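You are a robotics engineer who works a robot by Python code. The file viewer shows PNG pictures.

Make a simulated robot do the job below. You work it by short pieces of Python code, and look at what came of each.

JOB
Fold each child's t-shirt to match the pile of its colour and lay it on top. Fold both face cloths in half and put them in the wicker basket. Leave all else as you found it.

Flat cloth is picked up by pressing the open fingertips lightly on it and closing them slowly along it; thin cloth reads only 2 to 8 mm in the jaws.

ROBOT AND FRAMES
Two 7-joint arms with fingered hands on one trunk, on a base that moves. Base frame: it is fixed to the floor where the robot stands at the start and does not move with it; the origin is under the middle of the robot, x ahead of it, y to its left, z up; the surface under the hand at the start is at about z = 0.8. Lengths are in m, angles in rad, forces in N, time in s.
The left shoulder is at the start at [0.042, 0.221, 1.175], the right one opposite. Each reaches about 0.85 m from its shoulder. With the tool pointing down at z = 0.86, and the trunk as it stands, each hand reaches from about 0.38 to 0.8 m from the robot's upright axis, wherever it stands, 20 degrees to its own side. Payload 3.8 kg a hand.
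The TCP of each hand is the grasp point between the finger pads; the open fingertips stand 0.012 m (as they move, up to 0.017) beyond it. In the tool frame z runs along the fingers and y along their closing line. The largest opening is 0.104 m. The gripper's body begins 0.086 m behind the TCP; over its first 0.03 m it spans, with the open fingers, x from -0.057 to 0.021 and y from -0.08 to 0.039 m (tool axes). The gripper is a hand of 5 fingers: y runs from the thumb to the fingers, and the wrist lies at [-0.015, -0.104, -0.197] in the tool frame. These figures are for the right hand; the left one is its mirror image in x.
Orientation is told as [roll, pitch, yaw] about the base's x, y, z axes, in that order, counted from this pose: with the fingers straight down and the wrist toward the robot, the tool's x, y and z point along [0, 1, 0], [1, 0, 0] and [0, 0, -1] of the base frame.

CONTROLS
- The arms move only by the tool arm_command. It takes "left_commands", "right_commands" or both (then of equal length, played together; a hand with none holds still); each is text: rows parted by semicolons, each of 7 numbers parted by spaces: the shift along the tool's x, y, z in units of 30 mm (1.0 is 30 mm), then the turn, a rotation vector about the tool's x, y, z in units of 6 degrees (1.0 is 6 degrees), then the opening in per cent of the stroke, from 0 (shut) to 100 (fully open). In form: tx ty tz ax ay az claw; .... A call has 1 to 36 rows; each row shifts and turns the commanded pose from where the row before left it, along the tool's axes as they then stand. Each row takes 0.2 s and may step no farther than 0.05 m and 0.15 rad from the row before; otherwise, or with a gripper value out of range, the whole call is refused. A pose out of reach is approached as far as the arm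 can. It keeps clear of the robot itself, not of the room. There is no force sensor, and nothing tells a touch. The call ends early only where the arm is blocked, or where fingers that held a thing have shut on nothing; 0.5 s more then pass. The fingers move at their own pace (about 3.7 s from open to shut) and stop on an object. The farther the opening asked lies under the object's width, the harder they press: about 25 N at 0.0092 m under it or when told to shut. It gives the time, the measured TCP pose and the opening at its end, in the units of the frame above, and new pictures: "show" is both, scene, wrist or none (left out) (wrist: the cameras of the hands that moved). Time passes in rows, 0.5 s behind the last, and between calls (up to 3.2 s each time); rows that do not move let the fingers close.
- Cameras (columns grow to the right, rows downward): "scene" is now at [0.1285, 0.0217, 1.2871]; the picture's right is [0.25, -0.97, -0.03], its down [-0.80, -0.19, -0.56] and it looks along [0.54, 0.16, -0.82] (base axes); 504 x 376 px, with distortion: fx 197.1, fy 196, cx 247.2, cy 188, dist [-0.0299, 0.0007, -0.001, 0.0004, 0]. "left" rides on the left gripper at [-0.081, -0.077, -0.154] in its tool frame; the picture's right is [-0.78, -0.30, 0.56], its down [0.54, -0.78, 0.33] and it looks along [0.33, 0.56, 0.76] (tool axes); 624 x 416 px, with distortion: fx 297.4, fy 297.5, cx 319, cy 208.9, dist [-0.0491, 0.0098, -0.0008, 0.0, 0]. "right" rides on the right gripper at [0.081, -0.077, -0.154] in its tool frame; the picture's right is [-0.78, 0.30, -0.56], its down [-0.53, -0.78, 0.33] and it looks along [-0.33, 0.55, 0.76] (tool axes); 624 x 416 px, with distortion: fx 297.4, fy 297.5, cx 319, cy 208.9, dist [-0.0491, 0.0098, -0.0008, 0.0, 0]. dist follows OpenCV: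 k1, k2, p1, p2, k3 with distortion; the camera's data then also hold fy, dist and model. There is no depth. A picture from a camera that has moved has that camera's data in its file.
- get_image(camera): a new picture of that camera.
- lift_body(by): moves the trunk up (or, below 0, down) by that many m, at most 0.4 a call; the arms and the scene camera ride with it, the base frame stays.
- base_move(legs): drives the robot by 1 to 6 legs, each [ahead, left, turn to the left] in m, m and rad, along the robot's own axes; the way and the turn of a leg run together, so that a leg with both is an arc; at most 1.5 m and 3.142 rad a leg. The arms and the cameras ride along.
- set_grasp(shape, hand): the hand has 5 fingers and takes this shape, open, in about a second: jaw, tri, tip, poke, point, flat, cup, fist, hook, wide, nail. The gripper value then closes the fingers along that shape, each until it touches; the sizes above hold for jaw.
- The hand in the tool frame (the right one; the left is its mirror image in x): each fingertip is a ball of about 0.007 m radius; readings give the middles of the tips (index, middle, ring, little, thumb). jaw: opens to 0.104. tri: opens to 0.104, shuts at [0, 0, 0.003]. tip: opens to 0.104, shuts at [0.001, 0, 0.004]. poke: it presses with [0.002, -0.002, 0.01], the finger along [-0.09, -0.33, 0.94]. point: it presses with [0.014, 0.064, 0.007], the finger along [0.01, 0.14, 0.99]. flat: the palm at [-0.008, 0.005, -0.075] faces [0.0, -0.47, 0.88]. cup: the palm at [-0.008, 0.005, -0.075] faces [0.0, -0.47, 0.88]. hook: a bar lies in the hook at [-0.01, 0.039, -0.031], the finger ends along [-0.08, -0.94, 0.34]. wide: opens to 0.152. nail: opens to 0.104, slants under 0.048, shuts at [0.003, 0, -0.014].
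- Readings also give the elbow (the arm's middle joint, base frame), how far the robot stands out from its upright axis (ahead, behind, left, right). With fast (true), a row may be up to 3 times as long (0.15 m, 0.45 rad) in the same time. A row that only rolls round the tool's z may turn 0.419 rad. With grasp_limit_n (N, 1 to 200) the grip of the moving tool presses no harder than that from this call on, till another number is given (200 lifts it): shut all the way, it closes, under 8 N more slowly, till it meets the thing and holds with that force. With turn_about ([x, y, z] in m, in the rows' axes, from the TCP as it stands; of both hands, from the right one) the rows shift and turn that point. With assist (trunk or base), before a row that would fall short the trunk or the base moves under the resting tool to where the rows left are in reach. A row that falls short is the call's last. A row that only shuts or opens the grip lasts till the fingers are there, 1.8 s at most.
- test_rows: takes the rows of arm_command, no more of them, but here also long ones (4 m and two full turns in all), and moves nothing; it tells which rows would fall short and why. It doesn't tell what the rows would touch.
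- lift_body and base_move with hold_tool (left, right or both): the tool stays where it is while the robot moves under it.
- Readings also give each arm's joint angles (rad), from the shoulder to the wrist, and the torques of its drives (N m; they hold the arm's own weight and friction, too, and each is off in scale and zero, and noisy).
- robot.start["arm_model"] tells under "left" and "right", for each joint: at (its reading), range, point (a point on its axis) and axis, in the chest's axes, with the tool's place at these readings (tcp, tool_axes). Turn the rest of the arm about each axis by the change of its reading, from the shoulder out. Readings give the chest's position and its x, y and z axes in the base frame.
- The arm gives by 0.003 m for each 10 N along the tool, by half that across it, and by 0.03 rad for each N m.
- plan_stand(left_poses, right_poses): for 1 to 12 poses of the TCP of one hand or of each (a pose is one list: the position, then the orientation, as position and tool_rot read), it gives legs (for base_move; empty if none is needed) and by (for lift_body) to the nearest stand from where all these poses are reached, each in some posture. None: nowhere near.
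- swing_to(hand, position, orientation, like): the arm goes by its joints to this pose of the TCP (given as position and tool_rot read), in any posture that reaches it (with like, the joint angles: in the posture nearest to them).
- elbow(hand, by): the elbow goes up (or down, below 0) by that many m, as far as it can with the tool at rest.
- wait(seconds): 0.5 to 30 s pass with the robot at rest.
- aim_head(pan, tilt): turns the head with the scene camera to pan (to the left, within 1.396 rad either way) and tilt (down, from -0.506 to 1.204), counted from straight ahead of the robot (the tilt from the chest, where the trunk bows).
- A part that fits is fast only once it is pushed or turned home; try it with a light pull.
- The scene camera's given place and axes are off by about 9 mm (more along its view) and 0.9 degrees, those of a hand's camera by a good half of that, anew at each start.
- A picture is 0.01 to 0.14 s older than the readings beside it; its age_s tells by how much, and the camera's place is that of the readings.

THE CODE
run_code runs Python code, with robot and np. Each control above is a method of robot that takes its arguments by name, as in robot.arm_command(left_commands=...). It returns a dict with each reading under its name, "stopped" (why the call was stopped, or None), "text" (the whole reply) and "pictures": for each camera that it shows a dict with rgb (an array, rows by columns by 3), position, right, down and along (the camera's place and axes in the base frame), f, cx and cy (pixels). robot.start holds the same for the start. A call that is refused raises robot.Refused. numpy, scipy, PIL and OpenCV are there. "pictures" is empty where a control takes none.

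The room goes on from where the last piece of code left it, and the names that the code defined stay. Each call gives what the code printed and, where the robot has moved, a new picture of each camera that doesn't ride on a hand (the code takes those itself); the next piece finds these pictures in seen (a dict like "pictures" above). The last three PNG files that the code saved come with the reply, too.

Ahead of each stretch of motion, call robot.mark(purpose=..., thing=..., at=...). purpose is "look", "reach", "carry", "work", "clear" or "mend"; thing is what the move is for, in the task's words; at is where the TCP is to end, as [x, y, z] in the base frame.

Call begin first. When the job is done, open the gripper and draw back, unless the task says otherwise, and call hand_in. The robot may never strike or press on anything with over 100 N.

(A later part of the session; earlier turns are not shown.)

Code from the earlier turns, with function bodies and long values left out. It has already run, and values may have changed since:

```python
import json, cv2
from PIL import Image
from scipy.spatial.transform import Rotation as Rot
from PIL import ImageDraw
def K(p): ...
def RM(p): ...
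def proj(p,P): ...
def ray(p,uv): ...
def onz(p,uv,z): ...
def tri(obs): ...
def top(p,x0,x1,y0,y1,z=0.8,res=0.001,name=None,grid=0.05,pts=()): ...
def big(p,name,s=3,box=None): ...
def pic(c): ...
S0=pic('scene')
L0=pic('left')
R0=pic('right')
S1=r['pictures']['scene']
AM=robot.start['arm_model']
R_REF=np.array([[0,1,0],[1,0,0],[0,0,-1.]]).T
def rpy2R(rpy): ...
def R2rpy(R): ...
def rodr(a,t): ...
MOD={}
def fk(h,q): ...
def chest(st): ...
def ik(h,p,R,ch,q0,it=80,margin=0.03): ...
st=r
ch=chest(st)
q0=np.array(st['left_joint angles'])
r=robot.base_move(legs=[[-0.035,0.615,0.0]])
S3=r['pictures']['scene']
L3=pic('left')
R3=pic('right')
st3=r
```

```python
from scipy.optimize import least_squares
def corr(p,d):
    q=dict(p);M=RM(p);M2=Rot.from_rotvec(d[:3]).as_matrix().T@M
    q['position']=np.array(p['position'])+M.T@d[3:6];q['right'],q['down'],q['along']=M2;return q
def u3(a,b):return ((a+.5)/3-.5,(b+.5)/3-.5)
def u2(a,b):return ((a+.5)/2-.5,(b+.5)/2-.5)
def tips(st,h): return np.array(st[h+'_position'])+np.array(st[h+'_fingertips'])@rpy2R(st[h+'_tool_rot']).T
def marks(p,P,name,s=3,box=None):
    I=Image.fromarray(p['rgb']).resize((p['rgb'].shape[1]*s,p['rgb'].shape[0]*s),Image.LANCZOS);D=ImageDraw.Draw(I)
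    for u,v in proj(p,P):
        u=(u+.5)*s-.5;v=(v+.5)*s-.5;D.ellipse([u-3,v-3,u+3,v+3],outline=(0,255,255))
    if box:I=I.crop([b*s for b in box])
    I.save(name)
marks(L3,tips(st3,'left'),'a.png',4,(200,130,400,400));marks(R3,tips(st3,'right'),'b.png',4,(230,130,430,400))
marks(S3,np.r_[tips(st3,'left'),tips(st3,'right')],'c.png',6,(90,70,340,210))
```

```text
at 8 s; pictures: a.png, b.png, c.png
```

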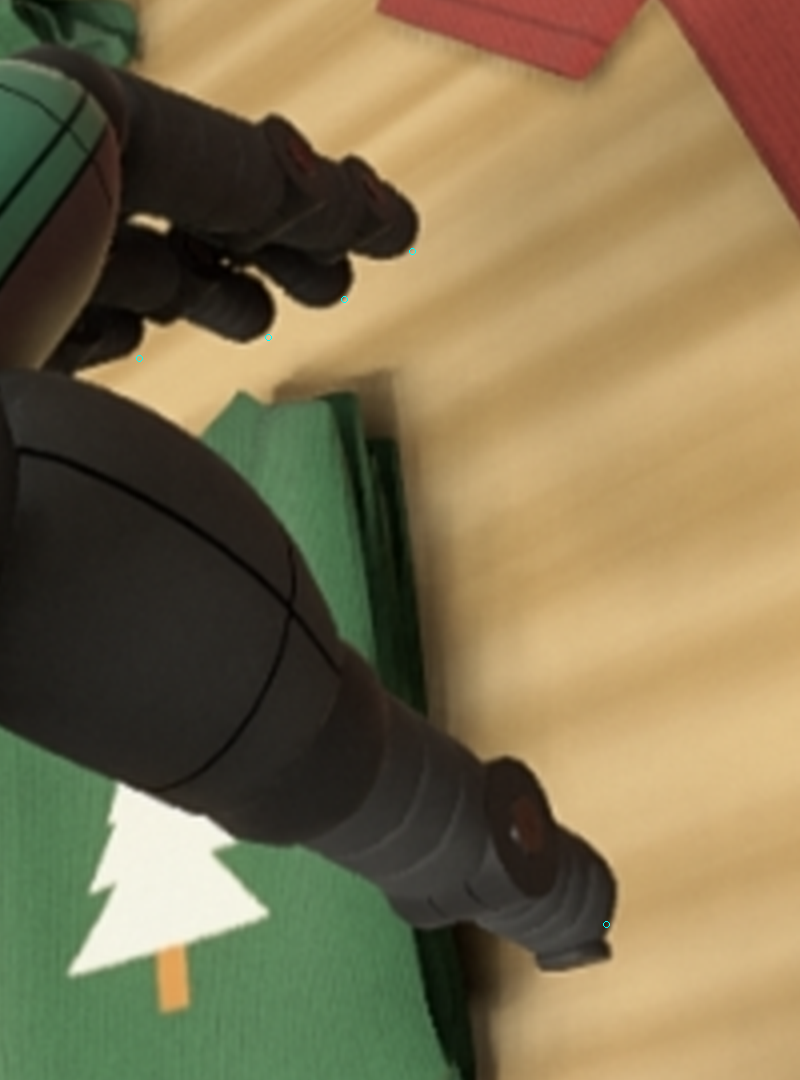

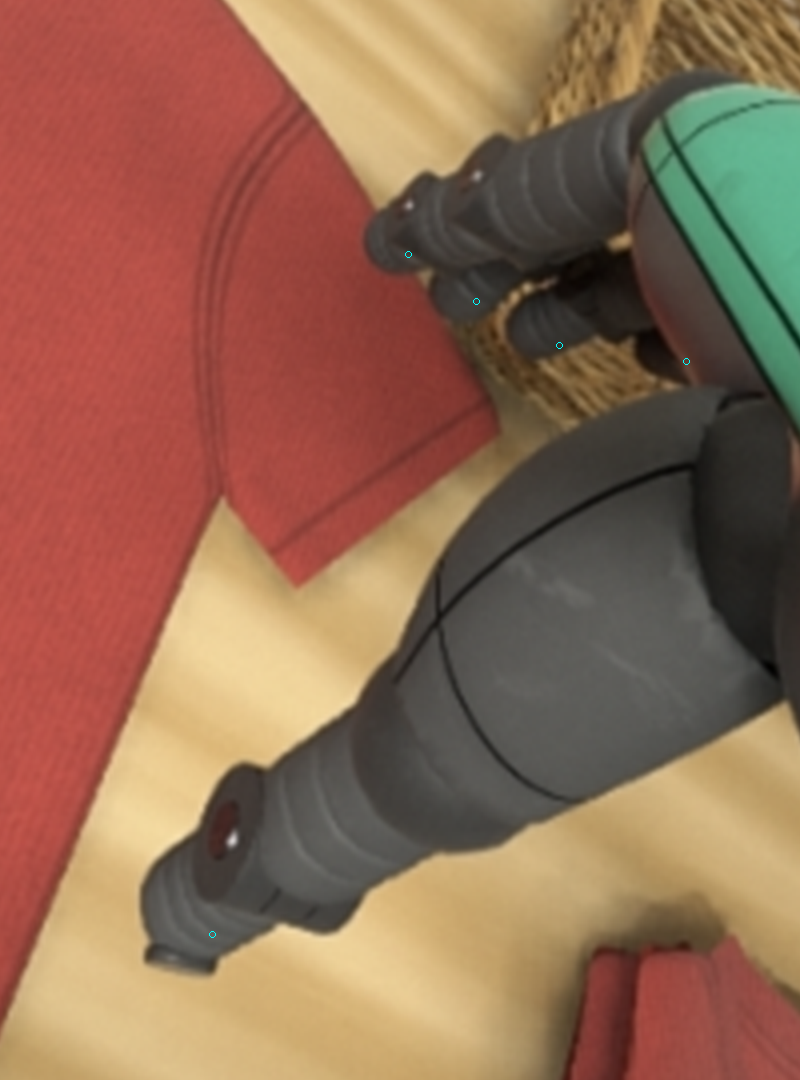

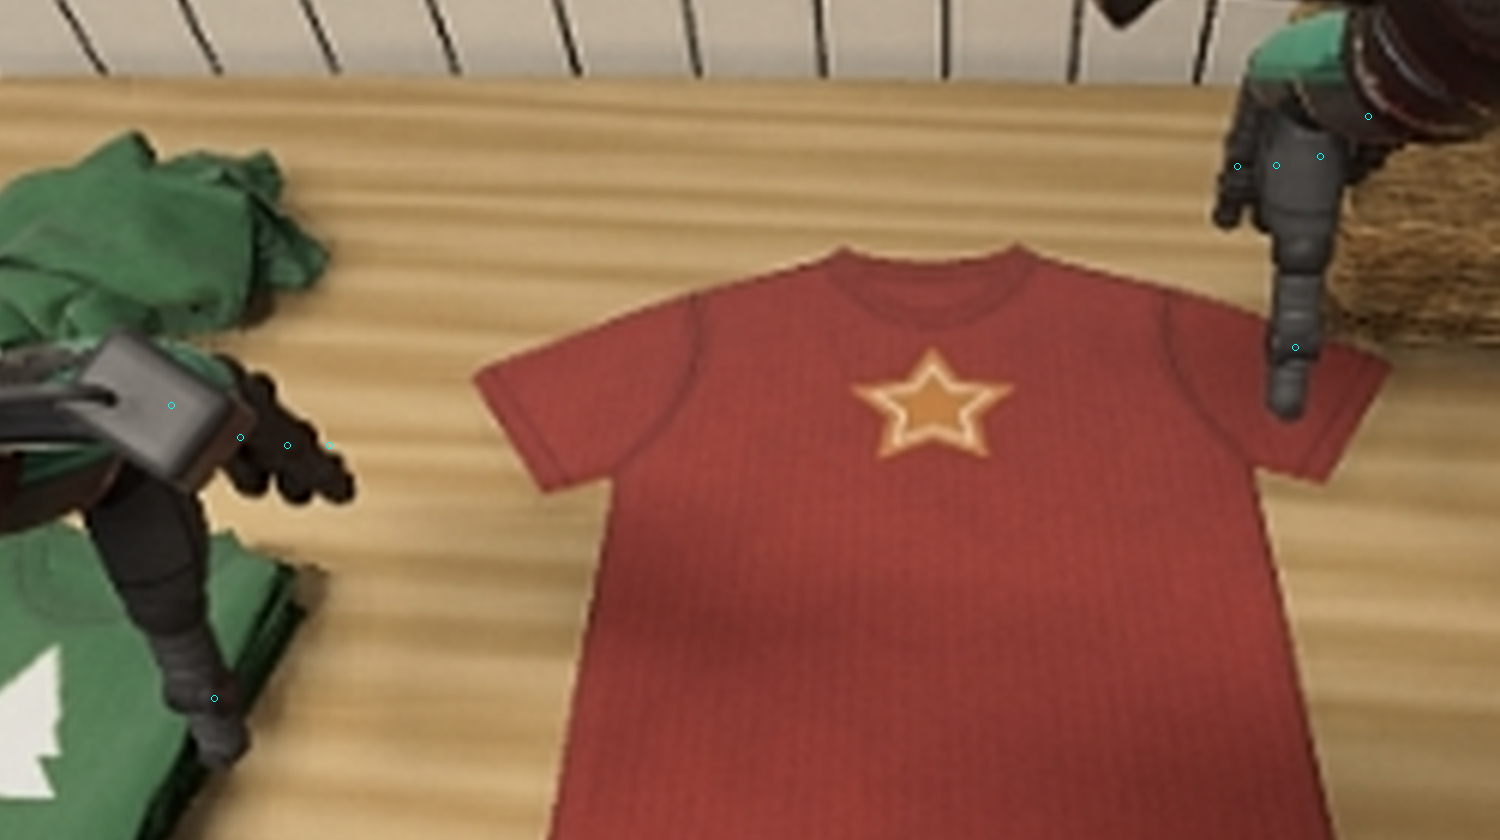

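```python
def c4(a,b,ox,oy,s):return (ox+(a+.5)/s-.5,oy+(b+.5)/s-.5)
V={'S0':(S0,0,0),'S1':(S1,0,0),'S3':(S3,0,1),'L0':(L0,1,0),'R0':(R0,2,0),'L3':(L3,1,1),'R3':(R3,2,1)}
OB={ # points on the cloth plane
'hemL':{'S3':u3(533,692),'L3':u2(997,692),'S0':u3(87,583),'S1':u3(582,511)},
'hemR':{'S3':u3(948,686),'S0':u3(366,651),'S1':u3(721,654)},
'slLt':{'S3':c4(472,377,90,70,6),'L3':u2(588,264),'S1':u3(743,398)},
'slLb':{'S3':c4(545,493,90,70,6),'L3':u2(692,300),'S1':u3(718,428)},
'apL':{'S3':c4(612,478,90,70,6),'L3':u2(727,257)},
'colL':{'S3':c4(844,245,90,70,6),'R3':u2(401,96)},
'colR':{'S3':c4(1019,241,90,70,6),'R3':u2(533,199),'S0':u3(493,337)},
'slRt':{'S3':c4(1393,366,90,70,6),'R3':u2(709,476)},
'slRb':{'S3':c4(1325,484,90,70,6),'R3':u2(609,553),'L0':u2(501,473)},
'apR':{'S3':c4(1254,466,90,70,6),'R3':u2(571,508)},
'st_t':{'S3':c4(933,346,90,70,6),'R3':u2(397,232)},
'st_l':{'S3':c4(848,388,90,70,6),'R3':u2(289,215),'L3':u2(850,72)},
'st_bl':{'S3':c4(877,460,90,70,6),'R3':u2(256,301),'L3':u2(922,94)},
'st_br':{'S3':c4(991,458,90,70,6),'R3':u2(361,366),'L3':u2(1018,22)},
'st_r':{'S3':c4(1017,384,90,70,6),'R3':u2(438,314)},
'blu1':{'S0':u3(874,524),'S1':u3(1297,819),'L0':u2(1060,112),'R0':u2(236,441)},
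'blu2':{'S0':u3(920,382),'S1':u3(1438,680),'R0':u2(500,195)},
'pnk1':{'S0':u3(874,571),'S1':u3(1271,873),'L0':u2(1155,165),'R0':u2(166,556)},
'pnk2':{'S0':u3(1138,620),'R0':u2(603,762)},
}
tl,tr=tips(st3,'left'),tips(st3,'right')
FO=[('L3',tl[0],c4(385,224,200,130,4)),('L3',tl[1],c4(320,272,200,130,4)),('L3',tl[2],c4(240,307,200,130,4)),('L3',tl[4],c4(575,898,200,130,4)),
('R3',tr[0],c4(399,237,230,130,4)),('R3',tr[1],c4(464,290,230,130,4)),('R3',tr[2],c4(541,325,230,130,4)),('R3',tr[4],c4(183,905,230,130,4)),
('S3',tl[0],c4(337,486,90,70,6)),('S3',tl[1],c4(297,486,90,70,6)),('S3',tl[4],c4(222,750,90,70,6)),('S3',tr[0],c4(1227,213,90,70,6)),('S3',tr[4],c4(1287,402,90,70,6))]
names=list(OB)
def cams(x):
    out={}
    for k,(p,c,s) in V.items():
        q=corr(p,x[6*c:6*c+6])
        if s==0:
            Rz=Rot.from_euler('z',x[21]).as_matrix()
            q['position']=Rz@q['position']+np.r_[x[19:21],0]
            for a in ['right','down','along']:q[a]=Rz@q[a]
        out[k]=q
    return out
def res(x):
    C=cams(x);r=[]
    for i,n in enumerate(names):
        P=np.r_[x[22+2*i:24+2*i],x[18]]
        for k,uv in OB[n].items(): r+=list((proj(C[k],P)[0]-uv)/(0.6 if k[0]=='S' else 1.5))
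    for k,P,uv in FO: r+=list((proj(C[k],P)[0]-uv)/(1.5 if k[0]=='S' else 2.0))
    r+=list(x[0:3]/0.016)+list(x[3:6]/0.009)
    for c in (1,2): r+=list(x[6*c:6*c+3]/0.009)+list(x[6*c+3:6*c+6]/0.005)
    r+=list(x[19:22]/np.array([.004,.004,.004]))
    return np.array(r)
x0=np.zeros(22+2*len(names));x0[18]=0.8
for i,n in enumerate(names):
    k=list(OB[n])[0];x0[22+2*i:24+2*i]=onz(V[k][0],OB[n][k],0.8)[0,:2]
sol=least_squares(res,x0,loss='soft_l1');x=sol.x
np.set_printoptions(precision=4,suppress=True,linewidth=160)
print(x[:18].reshape(3,6),x[18:22],np.sqrt(np.diag(np.linalg.inv(sol.jac.T@sol.jac)))[18])
print(np.round(res(x),1))
PT={n:x[22+2*i:24+2*i] for i,n in enumerate(names)};print(PT)
CAL={'scene':x[0:6],'left':x[6:12],'right':x[12:18]};ZT=x[18]
C=cams(x)
top(C['S3'],0.15,1.0,-0.1,1.4,z=ZT,name='a.png',res=0.001,grid=0.05)
```

```text
[[ 0.0104  0.0008  0.0054  0.0005 -0.0104 -0.0077]
 [-0.0052  0.0068 -0.008   0.0031  0.0036  0.002 ]
 [ 0.0021 -0.0087 -0.0043  0.0044  0.0034 -0.0016]] [ 0.8029 -0.0015 -0.0001  0.0006] 0.0025008613762139355
[ 0.1  0.   0.2 -0.4 -0.4  0.1 -0.5 -1.4 -0.3 -0.2  0.2  0.2 -0.1  0.3  0.2  0.1 -0.   0.1  0.  -0.5 -0.1  0.4 -0.4 -0.2  0.3  0.6 -0.2  0.   0.1 -0.1  0.5
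  0.1 -0.2 -0.3  0.1  0.8  0.1  0.  -0.1 -1.1 -0.1  0.1  0.1 -0.  -0.1 -0.1 -0.4  0.1  0.4 -0.2  0.5 -0.  -0.4 -0.2  0.1  0.3  0.1 -0.2  0.6  0.1  0.1  0.2
 -0.6  0.5  0.7 -0.4 -0.2  0.  -0.1  0.4 -0.2 -0.3  0.2  0.1  0.2  0.3 -0.1  0.3  0.2 -0.1  0.  -0.2 -0.5  0.1 -0.2 -0.3  0.2  0.4 -0.3  0.5  0.6 -0.7 -0.4
  0.3 -0.5 -0.9  0.3  0.3  0.5 -0.3 -0.6 -0.3 -0.2  0.6  0.3 -0.3  0.3  0.  -0.1  0.1  0.2  0.4 -0.4  0.1 -0.5  0.3 -0.1 -0.4  0.6  0.7  0.7 -0.  -0.   0.6
 -0.2  0.6  0.5 -0.5 -0.  -0.3 -0.2 -1.1  0.7  0.   0.3  0.1 -1.2 -0.9 -0.6  0.8 -0.9  0.6  0.7  0.4  0.2 -1.  -0.5  0.9  0.7 -0.3 -0.4 -0.   0.2]
{'hemL': array([0.279, 0.813]), 'hemR': array([0.2839, 0.4499]), 'slLt': array([0.6546, 0.9175]), 'slLb': array([0.5573, 0.8552]), 'apL': array([0.5696, 0.8194]), 'colL': array([0.7813, 0.6951]), 'colR': array([0.7821, 0.5795]), 'slRt': array([0.6617, 0.3549]), 'slRb': array([0.5635, 0.4144]), 'apR': array([0.5775, 0.4517]), 'st_t': array([0.6795, 0.6365]), 'st_l': array([0.6426, 0.6864]), 'st_bl': array([0.584 , 0.6671]), 'st_br': array([0.5848, 0.6035]), 'st_r': array([0.6448, 0.5861]), 'blu1': array([ 0.5488, -0.0019]), 'blu2': array([ 0.7974, -0.0306]), 'pnk1': array([ 0.4891, -0.0082]), 'pnk2': array([ 0.4854, -0.2602])}
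at 8 s; pictures: a.png
```

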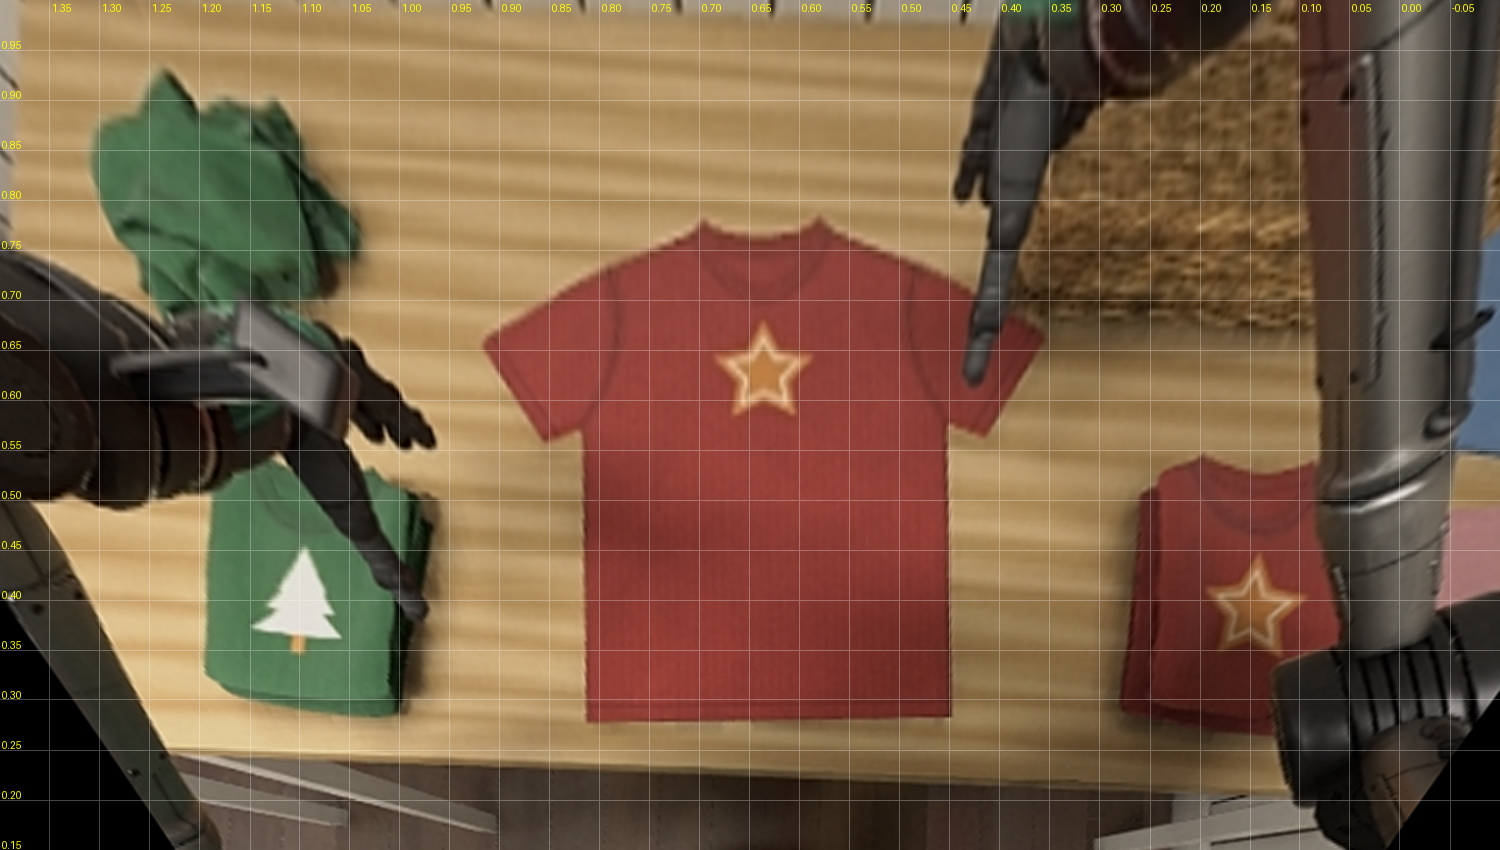

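```python
def cc(p,c): return corr(p,CAL[c])
def pic(c): return cc(robot.get_image(camera=c)['pictures'][c],c)
print('red star top',tri([(C['S0'],u3(672,567)),(C['L0'],u2(1016,472)),(C['S3'],u3(1214,534))]))
print('red star left',tri([(C['S0'],u3(611,586)),(C['L0'],u2(866,451)),(C['S3'],u3(1176,563))]))
print('red star bl',tri([(C['S0'],u3(603,642)),(C['L0'],u2(800,566)),(C['S3'],u3(1215,617))]))
print('red star br',tri([(C['S0'],u3(668,665)),(C['L0'],u2(893,683)),(C['S3'],u3(1277,624))]))
print('tree bl',tri([(C['S3'],u3(214,601)),(C['L3'],u2(434,747))]))
print('tree br',tri([(C['S3'],u3(298,610)),(C['L3'],u2(534,716))]))
top(C['S0'],0.2,0.6,0.0,0.4,z=0.83,name='a.png',res=0.0005,grid=0.05)
top(C['S3'],0.2,0.6,0.9,1.3,z=0.84,name='b.png',res=0.0005,grid=0.05)
A=Image.new('RGB',(1600,800));A.paste(Image.open('b.png'),(0,0));A.paste(Image.open('a.png'),(800,0));A.save('c.png')
big(S3,'a.png',8,(30,140,160,240));big(S3,'b.png',8,(340,140,460,250))
```

```text
red star top (array([0.4032, 0.1611, 0.8498]), [6.0222913735474926, 51.186184543593264, 10.24238550573266])
red star left (array([0.4032, 0.2063, 0.8336]), [9.722555170285883, 38.63707825020974, 4.706113845396594])
red star bl (array([0.3507, 0.2172, 0.841 ]), [6.725109892255566, 46.98414562073783, 7.857527639868292])
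red star br (array([0.323 , 0.1778, 0.8513]), [11.46172778653911, 48.81471461440391, 3.6592508379459083])
tree bl (array([0.3545, 1.1165, 0.8315]), [0.007526274920580902, 0.014846610950334682])
tree br (array([0.3461, 1.0338, 0.8303]), [0.16587161788828972, 0.3513320479665509])
at 8 s; pictures: c.png, a.png, b.png
```

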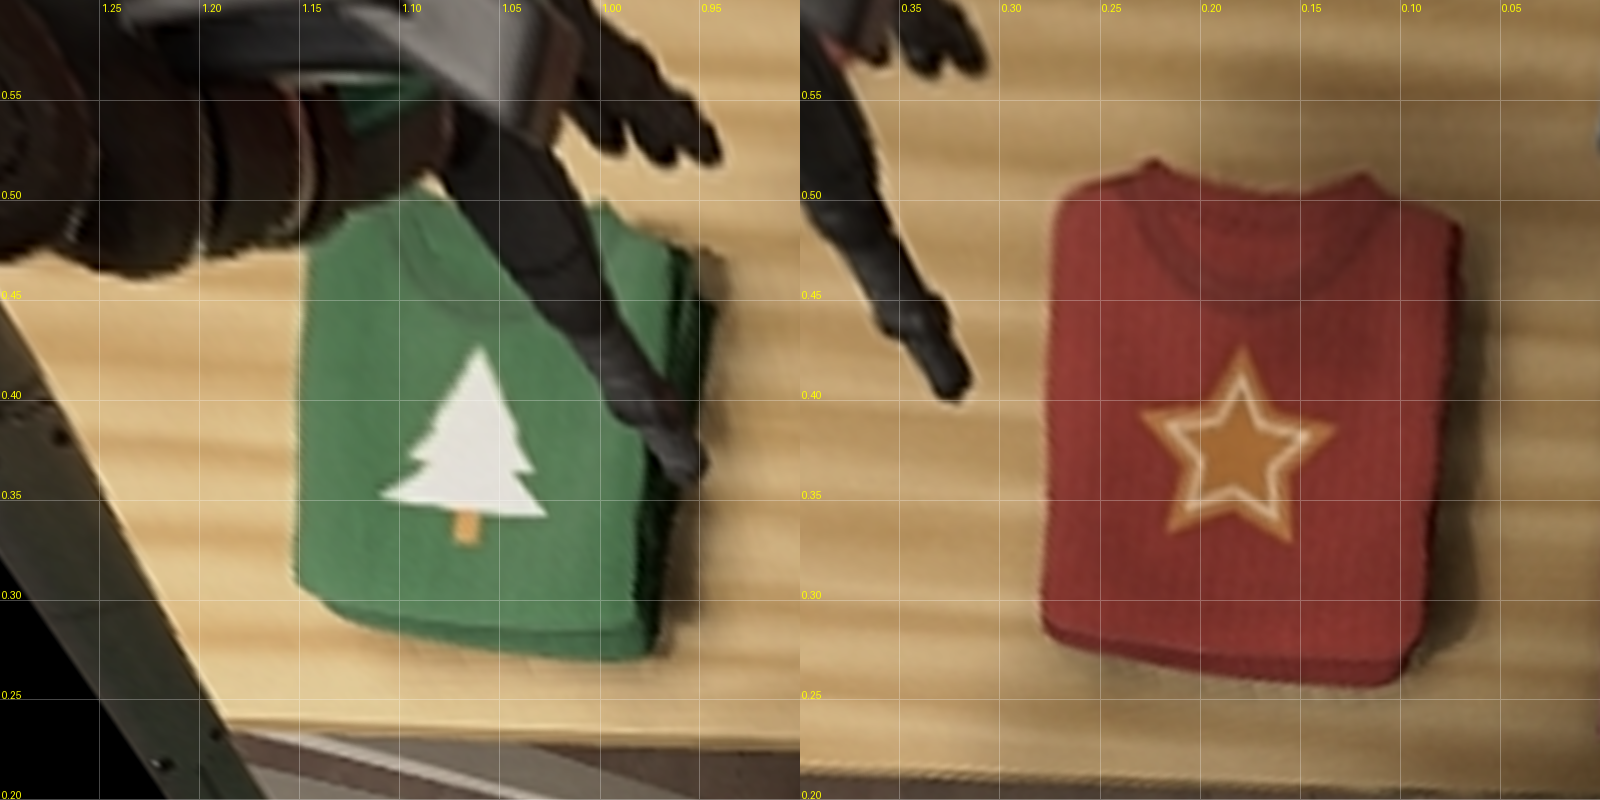

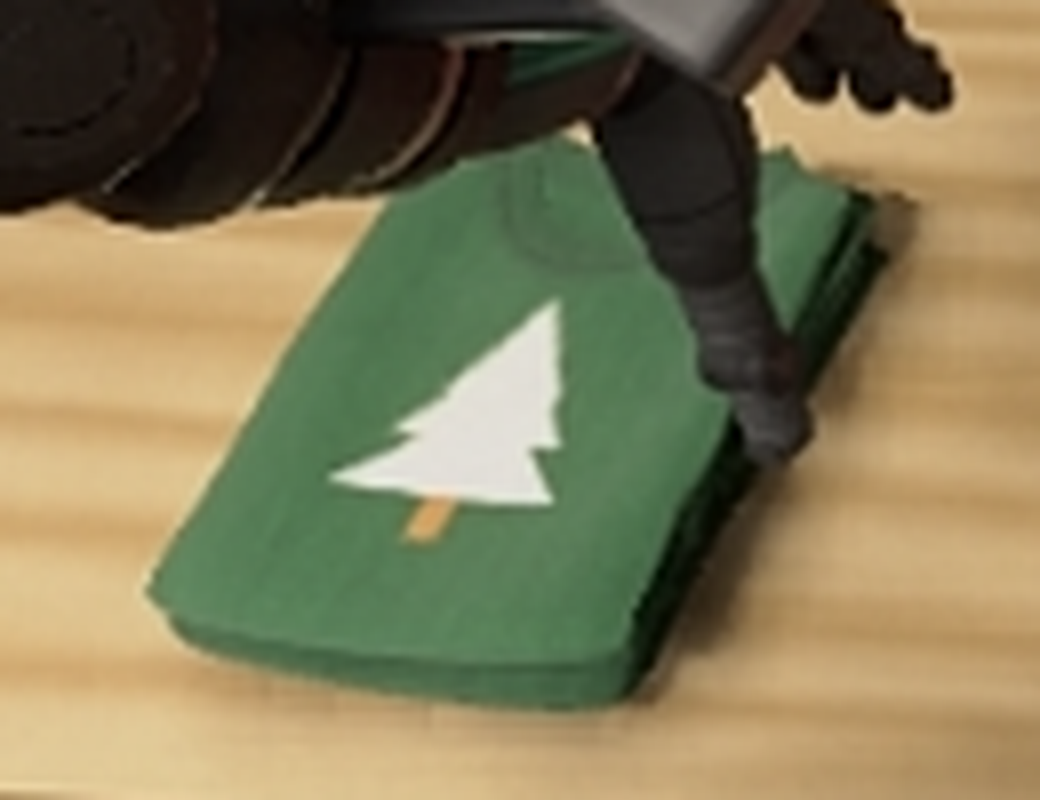

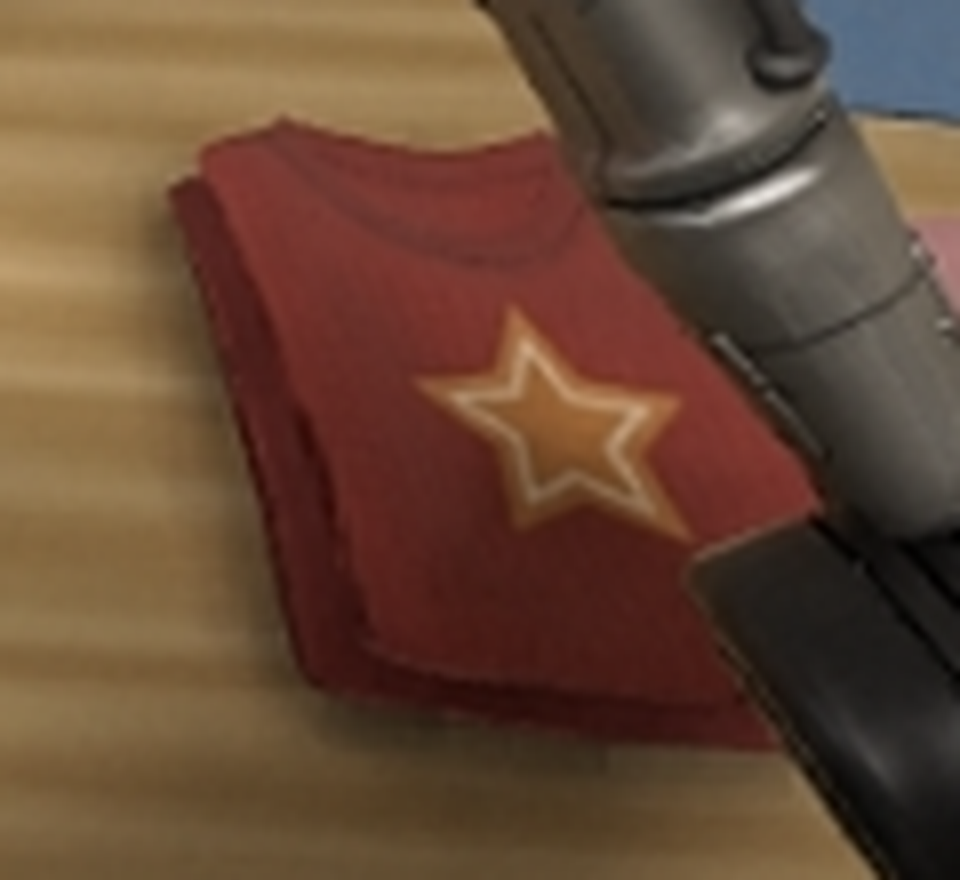

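```python
print('red star top',tri([(C['S0'],u3(672,567)),(C['L0'],u2(866,451)),(C['S3'],u3(1214,534))]))
print('red star bl',tri([(C['S0'],u3(603,642)),(C['L0'],u2(893,683)),(C['S3'],u3(1215,617))]))
print('basket rim FL',tri([(C['S0'],u3(561,337)),(C['S1'],u3(1006,470)),(C['L0'],u2(412,300))]))
print('basket rim BL',tri([(C['S0'],u3(643,241)),(C['S1'],u3(1122,404)),(C['L0'],u2(405,138)),(C['R3'],u2(808,199))]))
print('basket rim FR',tri([(C['S0'],u3(876,388)),(C['S1'],u3(1368,662)),(C['R0'],u2(355,175))]))
print('basket rim BR',tri([(C['S0'],u3(906,270)),(C['S1'],u3(1482,535)),(C['R0'],u2(556,10))]))
top(C['S0'],0.55,1.05,-0.1,0.5,z=0.89,name='a.png',res=0.0006)
ST=st3
HS=['left','right']
def sync(st):
    global ST,CMD
    ST=st;CMD={h:[np.array(st[h+'_position']),rpy2R(st[h+'_tool_rot'])] for h in HS}
sync(st3);GR={'left':100,'right':100}
def rows_from(h,seq):
    p,R=CMD[h];out=[]
    for (p2,R2,g) in seq:
        t=R.T@(p2-p)/0.03;w=Rot.from_matrix(R.T@R2).as_rotvec()/np.radians(6)
        out.append(' '.join('%.4f'%v for v in np.r_[t,w])+' %.1f'%g);p,R=p2,R2
    return '; '.join(out)
def O(yaw=0,pitch=0,roll=0): return rpy2R(np.radians([roll,pitch,yaw]))
r=robot.test_rows(left_commands=rows_from('left',[(np.array([0.71,0.785,0.815]),O(),55)]),right_commands=rows_from('right',[(np.array([0.71,0.49,0.815]),O(),55)]))
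print(r)
print(robot.plan_stand(left_poses=[[0.71,0.785,0.815,0,0,0],[0.33,0.785,0.815,0,0,0]],right_poses=[[0.71,0.49,0.815,0,0,0],[0.33,0.49,0.815,0,0,0]]))
```

```text
red star top (array([0.4198, 0.1773, 0.8429]), [0.3985037639831287, 1.3287596370878405, 0.29079370193500376])
red star bl (array([0.331 , 0.2135, 0.84  ]), [0.17415882058799542, 0.3320015923269342, 0.10114418781811661])
basket rim FL (array([0.6701, 0.39  , 0.8961]), [0.36302080294395733, 0.40148832964808306, 0.5695702259329766])
basket rim BL (array([0.9242, 0.3868, 0.884 ]), [1.0689107489454073, 0.44360729268381643, 1.6511355461625454, 0.925342467323724])
basket rim FR (array([0.6727, 0.0251, 0.8792]), [0.981457107282199, 1.6150140792701937, 1.8596941493066794])
basket rim BR (array([0.9059, 0.0128, 0.8894]), [0.6324806328762036, 1.8342058606011342, 5.7206134318950985])
{'stopped': None, 'text': 'every row is in reach\nleft fingertips at the last pose, as now bent (base frame): [[0.768, 0.779, 0.812], [0.769, 0.796, 0.811], [0.77, 0.813, 0.815], [0.767, 0.828, 0.834], [0.651, 0.785, 0.813]]\nright fingertips at the last pose, as now bent (base frame): [[0.768, 0.495, 0.812], [0.769, 0.478, 0.811], [0.769, 0.461, 0.815], [0.767, 0.446, 0.834], [0.651, 0.489, 0.813]]', 'every row is in reach': '', 'left fingertips at the last pose, as now bent (base frame)': [[0.768, 0.779, 0.812], [0.769, 0.796, 0.811], [0.77, 0.813, 0.815], [0.767, 0.828, 0.834], [0.651, 0.785, 0.813]], 'right fingertips at the last pose, as now bent (base frame)': [[0.768, 0.495, 0.812], [0.769, 0.478, 0.811], [0.769, 0.461, 0.815], [0.767, 0.446, 0.834], [0.651, 0.489, 0.813]], 'pictures': {}}
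{'stopped': None, 'text': 'legs: None\nby: None', 'legs': None, 'by': None, 'pictures': {}}
at 8 s; pictures: scene, a.png
```

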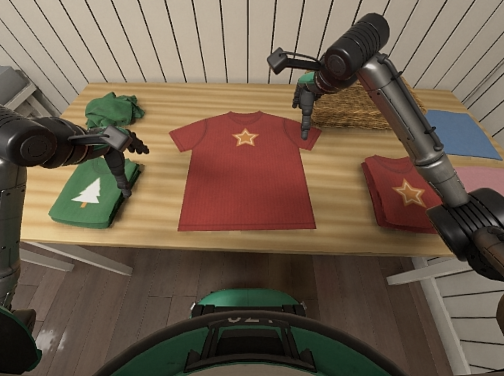

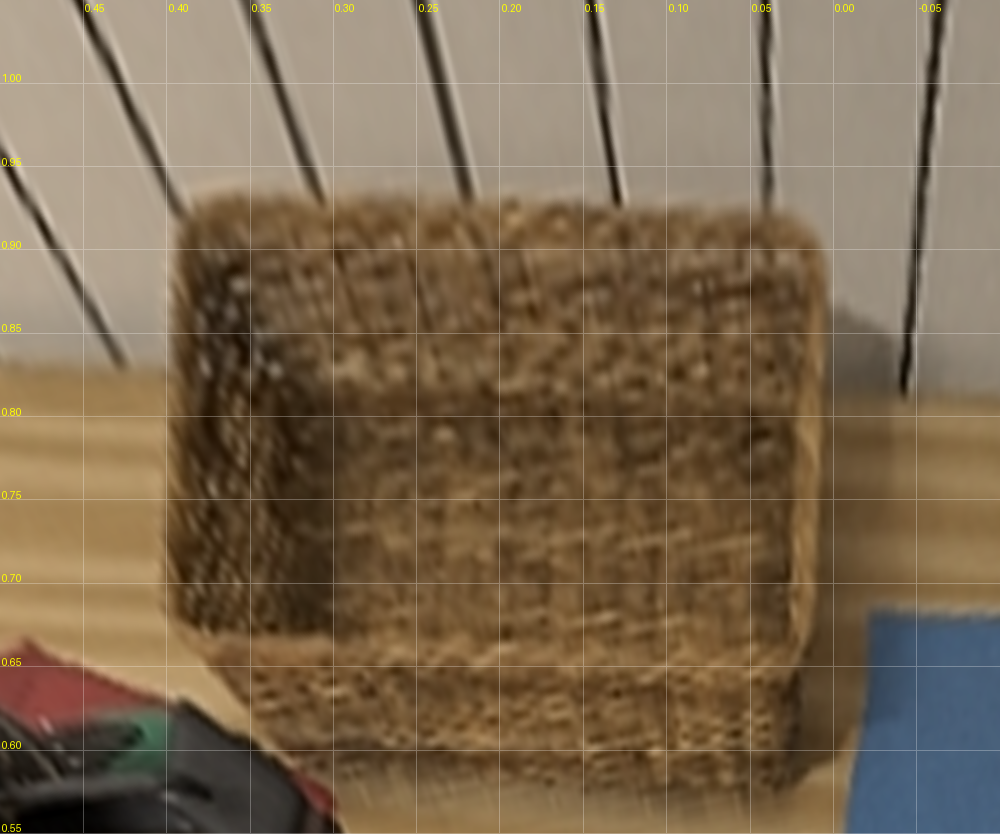

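```python
def chest_at(bx,by,hd):
    Rz=Rot.from_euler('z',hd,degrees=True).as_matrix()
    return np.array([bx,by,1.1793]),Rz@Rot.from_euler('y',0.1119).as_matrix()
def OT(yaw,tx=0,ty=0):
    "yaw, then lean: tx>0 points the fingers toward +x, ty>0 toward +y (degrees)"
    return Rot.from_rotvec(np.radians([ty,-tx,0])).as_matrix()@O(yaw)
def chk(h,poses,ch,q0=None):
    q=np.array(ST[h+'_joint angles']) if q0 is None else q0;out=[]
    for p,R in poses:
        q,e,P=ik(h,p,R,ch,q,it=150)
        out.append(('%.2f/%.2f'%(q[3],P[3][2])) if e<1e-3 else 'X%.3f   '%e)
    return ' '.join(out)
for bx,by,hd in [(-0.035,0.63,0),(0.02,0.63,0),(0.0,0.63,-20),(0.0,0.63,-35),(0.0,0.70,-35)]:
    ch=chest_at(bx,by,hd);print('stand',bx,by,hd)
    for tx in [0,15,25,35]:
        for yaw in [-90,-70]:
            print(' L far tx',tx,'yaw',yaw,chk('left',[([0.72,y,z],OT(yaw,tx)) for y,z in [(0.732,0.815),(0.52,1.0),(0.542,0.815),(0.75,1.0)]],ch))
    print(' R near',chk('right',[([0.315,y,z],OT(90,0)) for y,z in [(0.727,0.815),(0.52,1.0),(0.537,0.815),(0.75,1.0)]],ch))
```

```text
stand -0.035 0.63 0
 L far tx 0 yaw -90 X0.117    X0.133    X0.150    X0.098   
 L far tx 0 yaw -70 X0.089    X0.106    X0.129    X0.065   
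 L far tx 15 yaw -90 X0.077    X0.094    X0.118    X0.053   
 L far tx 15 yaw -70 X0.050    X0.067    X0.097    X0.023   
 L far tx 25 yaw -90 X0.051    X0.069    X0.097    X0.024   
 L far tx 25 yaw -70 X0.024    X0.039    X0.075    0.55/1.15
 L far tx 35 yaw -90 X0.027    X0.040    X0.076    0.51/1.15
 L far tx 35 yaw -70 0.32/1.06 X0.005    X0.047    X0.031   
 R near 1.85/0.96 2.24/1.06 2.09/1.00 1.93/1.02
stand 0.02 0.63 0
 L far tx 0 yaw -90 X0.065    X0.086    X0.102    X0.049   
 L far tx 0 yaw -70 X0.038    X0.056    X0.075    X0.018   
 L far tx 15 yaw -90 X0.024    X0.042    X0.062    X0.001   
 L far tx 15 yaw -70 0.52/1.05 X0.009    X0.034    0.86/1.13
 L far tx 25 yaw -90 0.48/1.06 X0.011    X0.034    0.84/1.13
 L far tx 25 yaw -70 0.85/1.01 0.71/1.11 X0.001    1.12/1.07
 L far tx 35 yaw -90 0.83/1.02 0.69/1.12 X0.002    1.10/1.08
 L far tx 35 yaw -70 1.02/1.00 0.96/1.08 0.66/1.03 1.30/1.07
 R near 2.02/0.95 2.44/1.07 2.27/1.02 2.10/1.00
stand 0.0 0.63 -20
 L far tx 0 yaw -90 X0.021    X0.030    X0.044    0.19/1.19
 L far tx 0 yaw -70 0.63/1.04 0.40/1.16 X0.014    0.88/1.11
 L far tx 15 yaw -90 0.80/1.03 0.67/1.12 0.37/1.07 1.01/1.08
 L far tx 15 yaw -70 1.07/1.00 1.01/1.08 0.84/1.02 1.26/1.06
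 L far tx 25 yaw -90 1.06/1.00 0.99/1.08 0.82/1.02 1.25/1.06
 L far tx 25 yaw -70 1.24/0.98 1.22/1.05 1.04/0.99 1.44/1.05
 L far tx 35 yaw -90 1.23/0.99 1.21/1.06 1.03/1.00 1.43/1.06
 L far tx 35 yaw -70 1.35/0.99 1.37/1.03 1.16/0.98 1.59/1.06
 R near 1.69/0.96 2.07/1.03 1.93/0.97 1.77/1.03
stand 0.0 0.63 -35
 L far tx 0 yaw -90 0.73/1.04 0.74/1.11 0.51/1.06 0.94/1.09
 L far tx 0 yaw -70 1.06/1.01 1.07/1.07 0.93/1.01 1.21/1.07
 L far tx 15 yaw -90 1.16/1.01 1.17/1.07 1.04/1.00 1.31/1.08
 L far tx 15 yaw -70 1.35/0.99 1.38/1.04 1.24/0.99 1.51/1.07
 L far tx 25 yaw -90 1.34/1.00 1.37/1.05 1.23/0.99 1.49/1.09
 L far tx 25 yaw -70 1.48/0.99 1.54/1.03 1.38/0.98 1.66/1.10
 L far tx 35 yaw -90 1.47/1.01 1.53/1.04 1.37/0.99 1.65/1.11
 L far tx 35 yaw -70 1.57/1.02 1.67/1.02 1.47/0.97 1.79/1.08
 R near 1.50/0.97 1.83/1.04 1.70/0.97 1.58/1.04
stand 0.0 0.7 -35
 L far tx 0 yaw -90 0.75/1.03 0.31/1.17 X0.013    0.97/1.09
 L far tx 0 yaw -70 1.07/1.00 0.86/1.10 0.71/1.03 1.24/1.06
 L far tx 15 yaw -90 1.17/1.00 0.99/1.08 0.85/1.02 1.33/1.06
 L far tx 15 yaw -70 1.36/0.98 1.22/1.05 1.09/0.99 1.53/1.05
 L far tx 25 yaw -90 1.35/0.99 1.21/1.06 1.08/1.00 1.52/1.06
 L far tx 25 yaw -70 1.49/0.98 1.39/1.03 1.24/0.98 1.68/1.06
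 L far tx 35 yaw -90 1.48/1.00 1.38/1.04 1.23/0.99 1.67/1.08
 L far tx 35 yaw -70 1.58/1.00 1.52/1.01 1.33/0.96 1.81/1.08
 R near 1.62/0.97 1.80/1.05 1.68/0.98 1.72/1.04
at 8 s; pictures: none, as the robot has not moved
```

```python
from scipy.interpolate import CubicHermiteSpline, PchipInterpolator
from scipy.spatial.transform import Slerp
def herm(t,Y):
    t=np.array(t,float);Y=np.array(Y,float)
    d=PchipInterpolator(t,Y).derivative()(t) if len(t)>2 else np.zeros_like(Y)
    d[0]=0.4*(Y[1]-Y[0])/(t[1]-t[0]);d[-1]=0.4*(Y[-1]-Y[-2])/(t[-1]-t[-2])
    return CubicHermiteSpline(t,Y,d)
def seq(h,keys,lin=False):
    "keys: (row index, pos, R, grip); None keeps the last"
    T=[0];P=[CMD[h][0]];RR=[CMD[h][1]];G=[GR[h]]
    for k in keys:
        T.append(k[0]);P.append(P[-1] if k[1] is None else np.array(k[1],float));RR.append(RR[-1] if k[2] is None else k[2]);G.append(G[-1] if k[3] is None else k[3])
    n=np.arange(1,T[-1]+1);P=np.array(P)
    pos=np.stack([np.interp(n,T,P[:,i]) for i in range(3)],1) if lin else herm(T,P)(n)
    rs=Slerp(T,Rot.from_matrix(np.array(RR)))(n).as_matrix();g=np.interp(n,T,G)
    return list(zip(pos,rs,g))
LOG=[]
def brief(r):
    print('t',r['time'],'stopped:',r['stopped'],'chest z',r['chest position'][2])
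    for h in HS:
        p=np.array(r[h+'_position']);R=rpy2R(r[h+'_tool_rot'])
        print(' ',h,p,'err mm',np.round((p-CMD[h][0])*1000,1),'rot err',np.round(Rot.from_matrix(R@CMD[h][1].T).as_rotvec(),3),'gap',r[h+'_finger_gap'],'tipz',np.round(tips(r,h)[[0,1,2,4],2]-0.007,4),'elbow',r[h+'_elbow'])
def go(L=None,R=None,test=False,lin=False,raw=False,**kw):
    global ST
    S={}
    for h,k in (('left',L),('right',R)):
        if k is not None:S[h]=k if raw else seq(h,k,lin)
    n=max(len(s) for s in S.values())
    for h in S:S[h]=S[h]+[S[h][-1]]*(n-len(S[h]))
    for h in S:
        p,Rm=CMD[h]
        for i,(p2,R2,g) in enumerate(S[h]):
            d=np.linalg.norm(p2-p);a=Rot.from_matrix(Rm.T@R2).magnitude()
            if not kw.get('fast') and (d>0.05 or a>0.15): print('step too long',h,i,round(d,3),round(a,3));return None
            p,Rm=p2,R2
    a={h+'_commands':rows_from(h,S[h]) for h in S}
    t=robot.test_rows(**a)
    ok=t['text'].startswith('every row is in reach')
    if test or not ok:
        print(t['text'] if not ok else 'in reach');return ok if test else None
    r=robot.arm_command(**a,**kw)
    for h in S:CMD[h]=[S[h][-1][0],S[h][-1][1]];GR[h]=S[h][-1][2]
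    ST=r;LOG.append(r);brief(r)
    if r['stopped']:print(r['text']);sync(r)
    return r
def drive(x,y,hd,**kw):
    bx,by,h0=ST['robot x, y, heading'];dth=np.radians(hd)-h0
    d=Rot.from_euler('z',-h0).as_matrix()[:2,:2]@np.array([x-bx,y-by])
    if abs(dth)>1e-4:
        A=np.array([[np.sin(dth),-(1-np.cos(dth))],[1-np.cos(dth),np.sin(dth)]])/dth;d=np.linalg.solve(A,d)
    r=robot.base_move(legs=[[float(d[0]),float(d[1]),float(dth)]],**kw);sync(r);print('base',r['robot x, y, heading'],r['stopped']);return r
def head(pan,tilt):
    global ST
    r=robot.aim_head(pan=pan,tilt=tilt);ST=r;return cc(r['pictures']['scene'],'scene')
robot.mark(purpose='reach',thing='red t-shirt',at=[0.722,0.734,0.815])
r=drive(0.0,0.62,-33)
S4=head(0.45,0.95)
brief(ST)
RF=OT(-90,12);RN=OT(90,0)
Lk=[(14,[0.69,0.734,0.90],OT(-85,12),60),(19,[0.722,0.734,0.835],RF,55)]
Rk=[(16,[0.325,0.70,0.90],OT(85),60),(21,[0.312,0.729,0.835],RN,55)]
print(go(Lk,Rk,test=True))
top(S4,0.15,1.0,-0.1,1.4,z=ZT,name='a.png',res=0.001,grid=0.05,pts=list(PT.values()))
```

```text
base [0.0016, 0.6214, -0.587] None
t 11.0 stopped: None chest z 1.1794
  left [0.4638 0.6027 0.9588] err mm [-0.1 -0.5  0. ] rot err [0. 0. 0.] gap 0.1036 tipz [0.9491 0.948  0.9519 0.9489] elbow [0.2829, 0.901, 0.9392]
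  right [0.3736 0.2134 0.9848] err mm [ 0.  -0.5 -0.1] rot err [0.001 0.002 0.   ] gap 0.1036 tipz [0.974  0.9736 0.9783 0.9751] elbow [0.0061, 0.186, 1.0131]
in reach
True
at 11 s; pictures: scene, a.png
```

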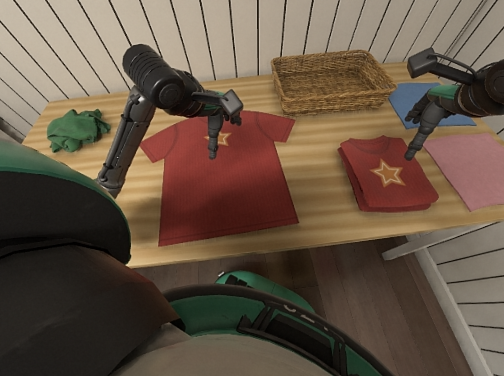

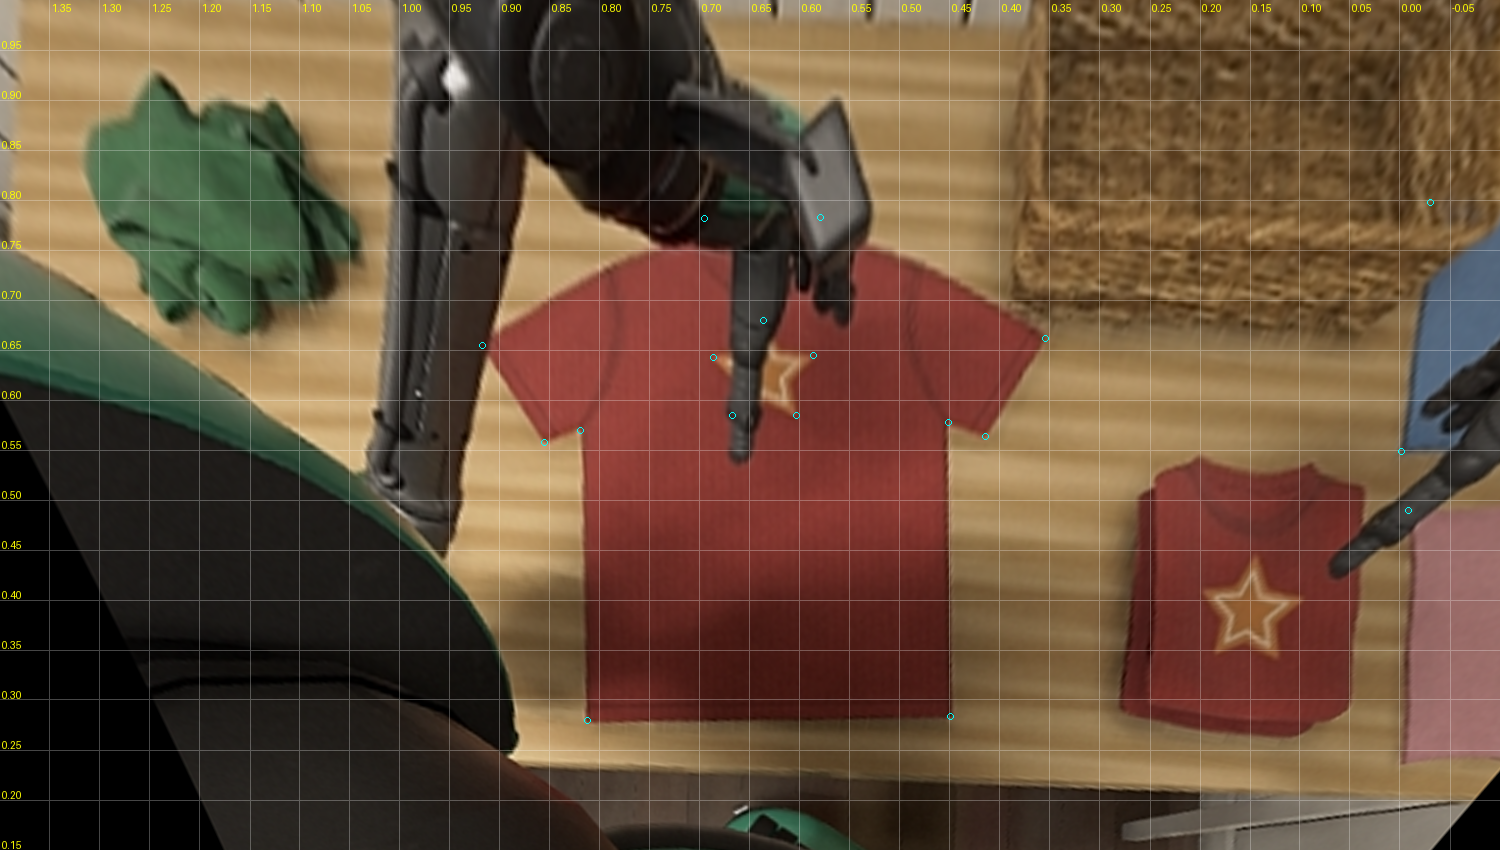

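```python
def views(name='v.png',s=1.25):
    l,r=pic('left'),pic('right')
    A=Image.new('RGB',(1248,416));A.paste(Image.fromarray(l['rgb']),(0,0));A.paste(Image.fromarray(r['rgb']),(624,0))
    A.resize((int(1248*s),int(416*s)),Image.LANCZOS).save(name);return l,r
Lk=[(15,[0.70,0.734,0.89],OT(-86,12),62),(21,[0.722,0.734,0.828],RF,55)]
Rk=[(16,[0.325,0.70,0.89],OT(85),60),(21,[0.312,0.729,0.828],RN,55)]
r=go(Lk,Rk)
print(r['left_fingertips'],r['right_fingertips'],r['left_joint torques'],r['right_joint torques'],r['left_joint angles'],r['right_joint angles'])
l,rr=views();big(pic('scene'),'a.png')
```

```text
t 15.7 stopped: None chest z 1.18
  left [0.7221 0.7334 0.8281] err mm [ 0.1 -0.6  0.1] rot err [0.004 0.003 0.002] gap 0.0573 tipz [0.8156 0.8195 0.8266 0.8185] elbow [0.3707, 0.8881, 1.0081]
  right [0.3108 0.729  0.8287] err mm [-1.2 -0.   0.7] rot err [-0.     0.004  0.002] gap 0.0577 tipz [0.8177 0.818  0.8216 0.8188] elbow [0.153, 0.3449, 1.023]
[[-0.0063, 0.0364, 0.0042], [0.0108, 0.0351, 0.0037], [0.0269, 0.0374, -0.0001], [0.0419, 0.0355, -0.0105], [0.0003, -0.0371, 0.0029]] [[0.0063, 0.0347, 0.004], [-0.0117, 0.0358, 0.0037], [-0.0269, 0.036, 0.0], [-0.0422, 0.0386, -0.0122], [0.0001, -0.0372, 0.0029]] [13.87, 12.51, 4.17, 4.3, 0.57, 0.56, 0.03] [10.75, -5.85, 7.87, 3.53, 0.46, 0.53, 0.03] [0.586, 0.792, 0.035, 1.073, 1.264, -1.382, -1.447] [1.112, -0.166, -1.58, 1.527, 1.33, -1.065, -0.555]
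at 16 s; pictures: scene, v.png, a.png
```

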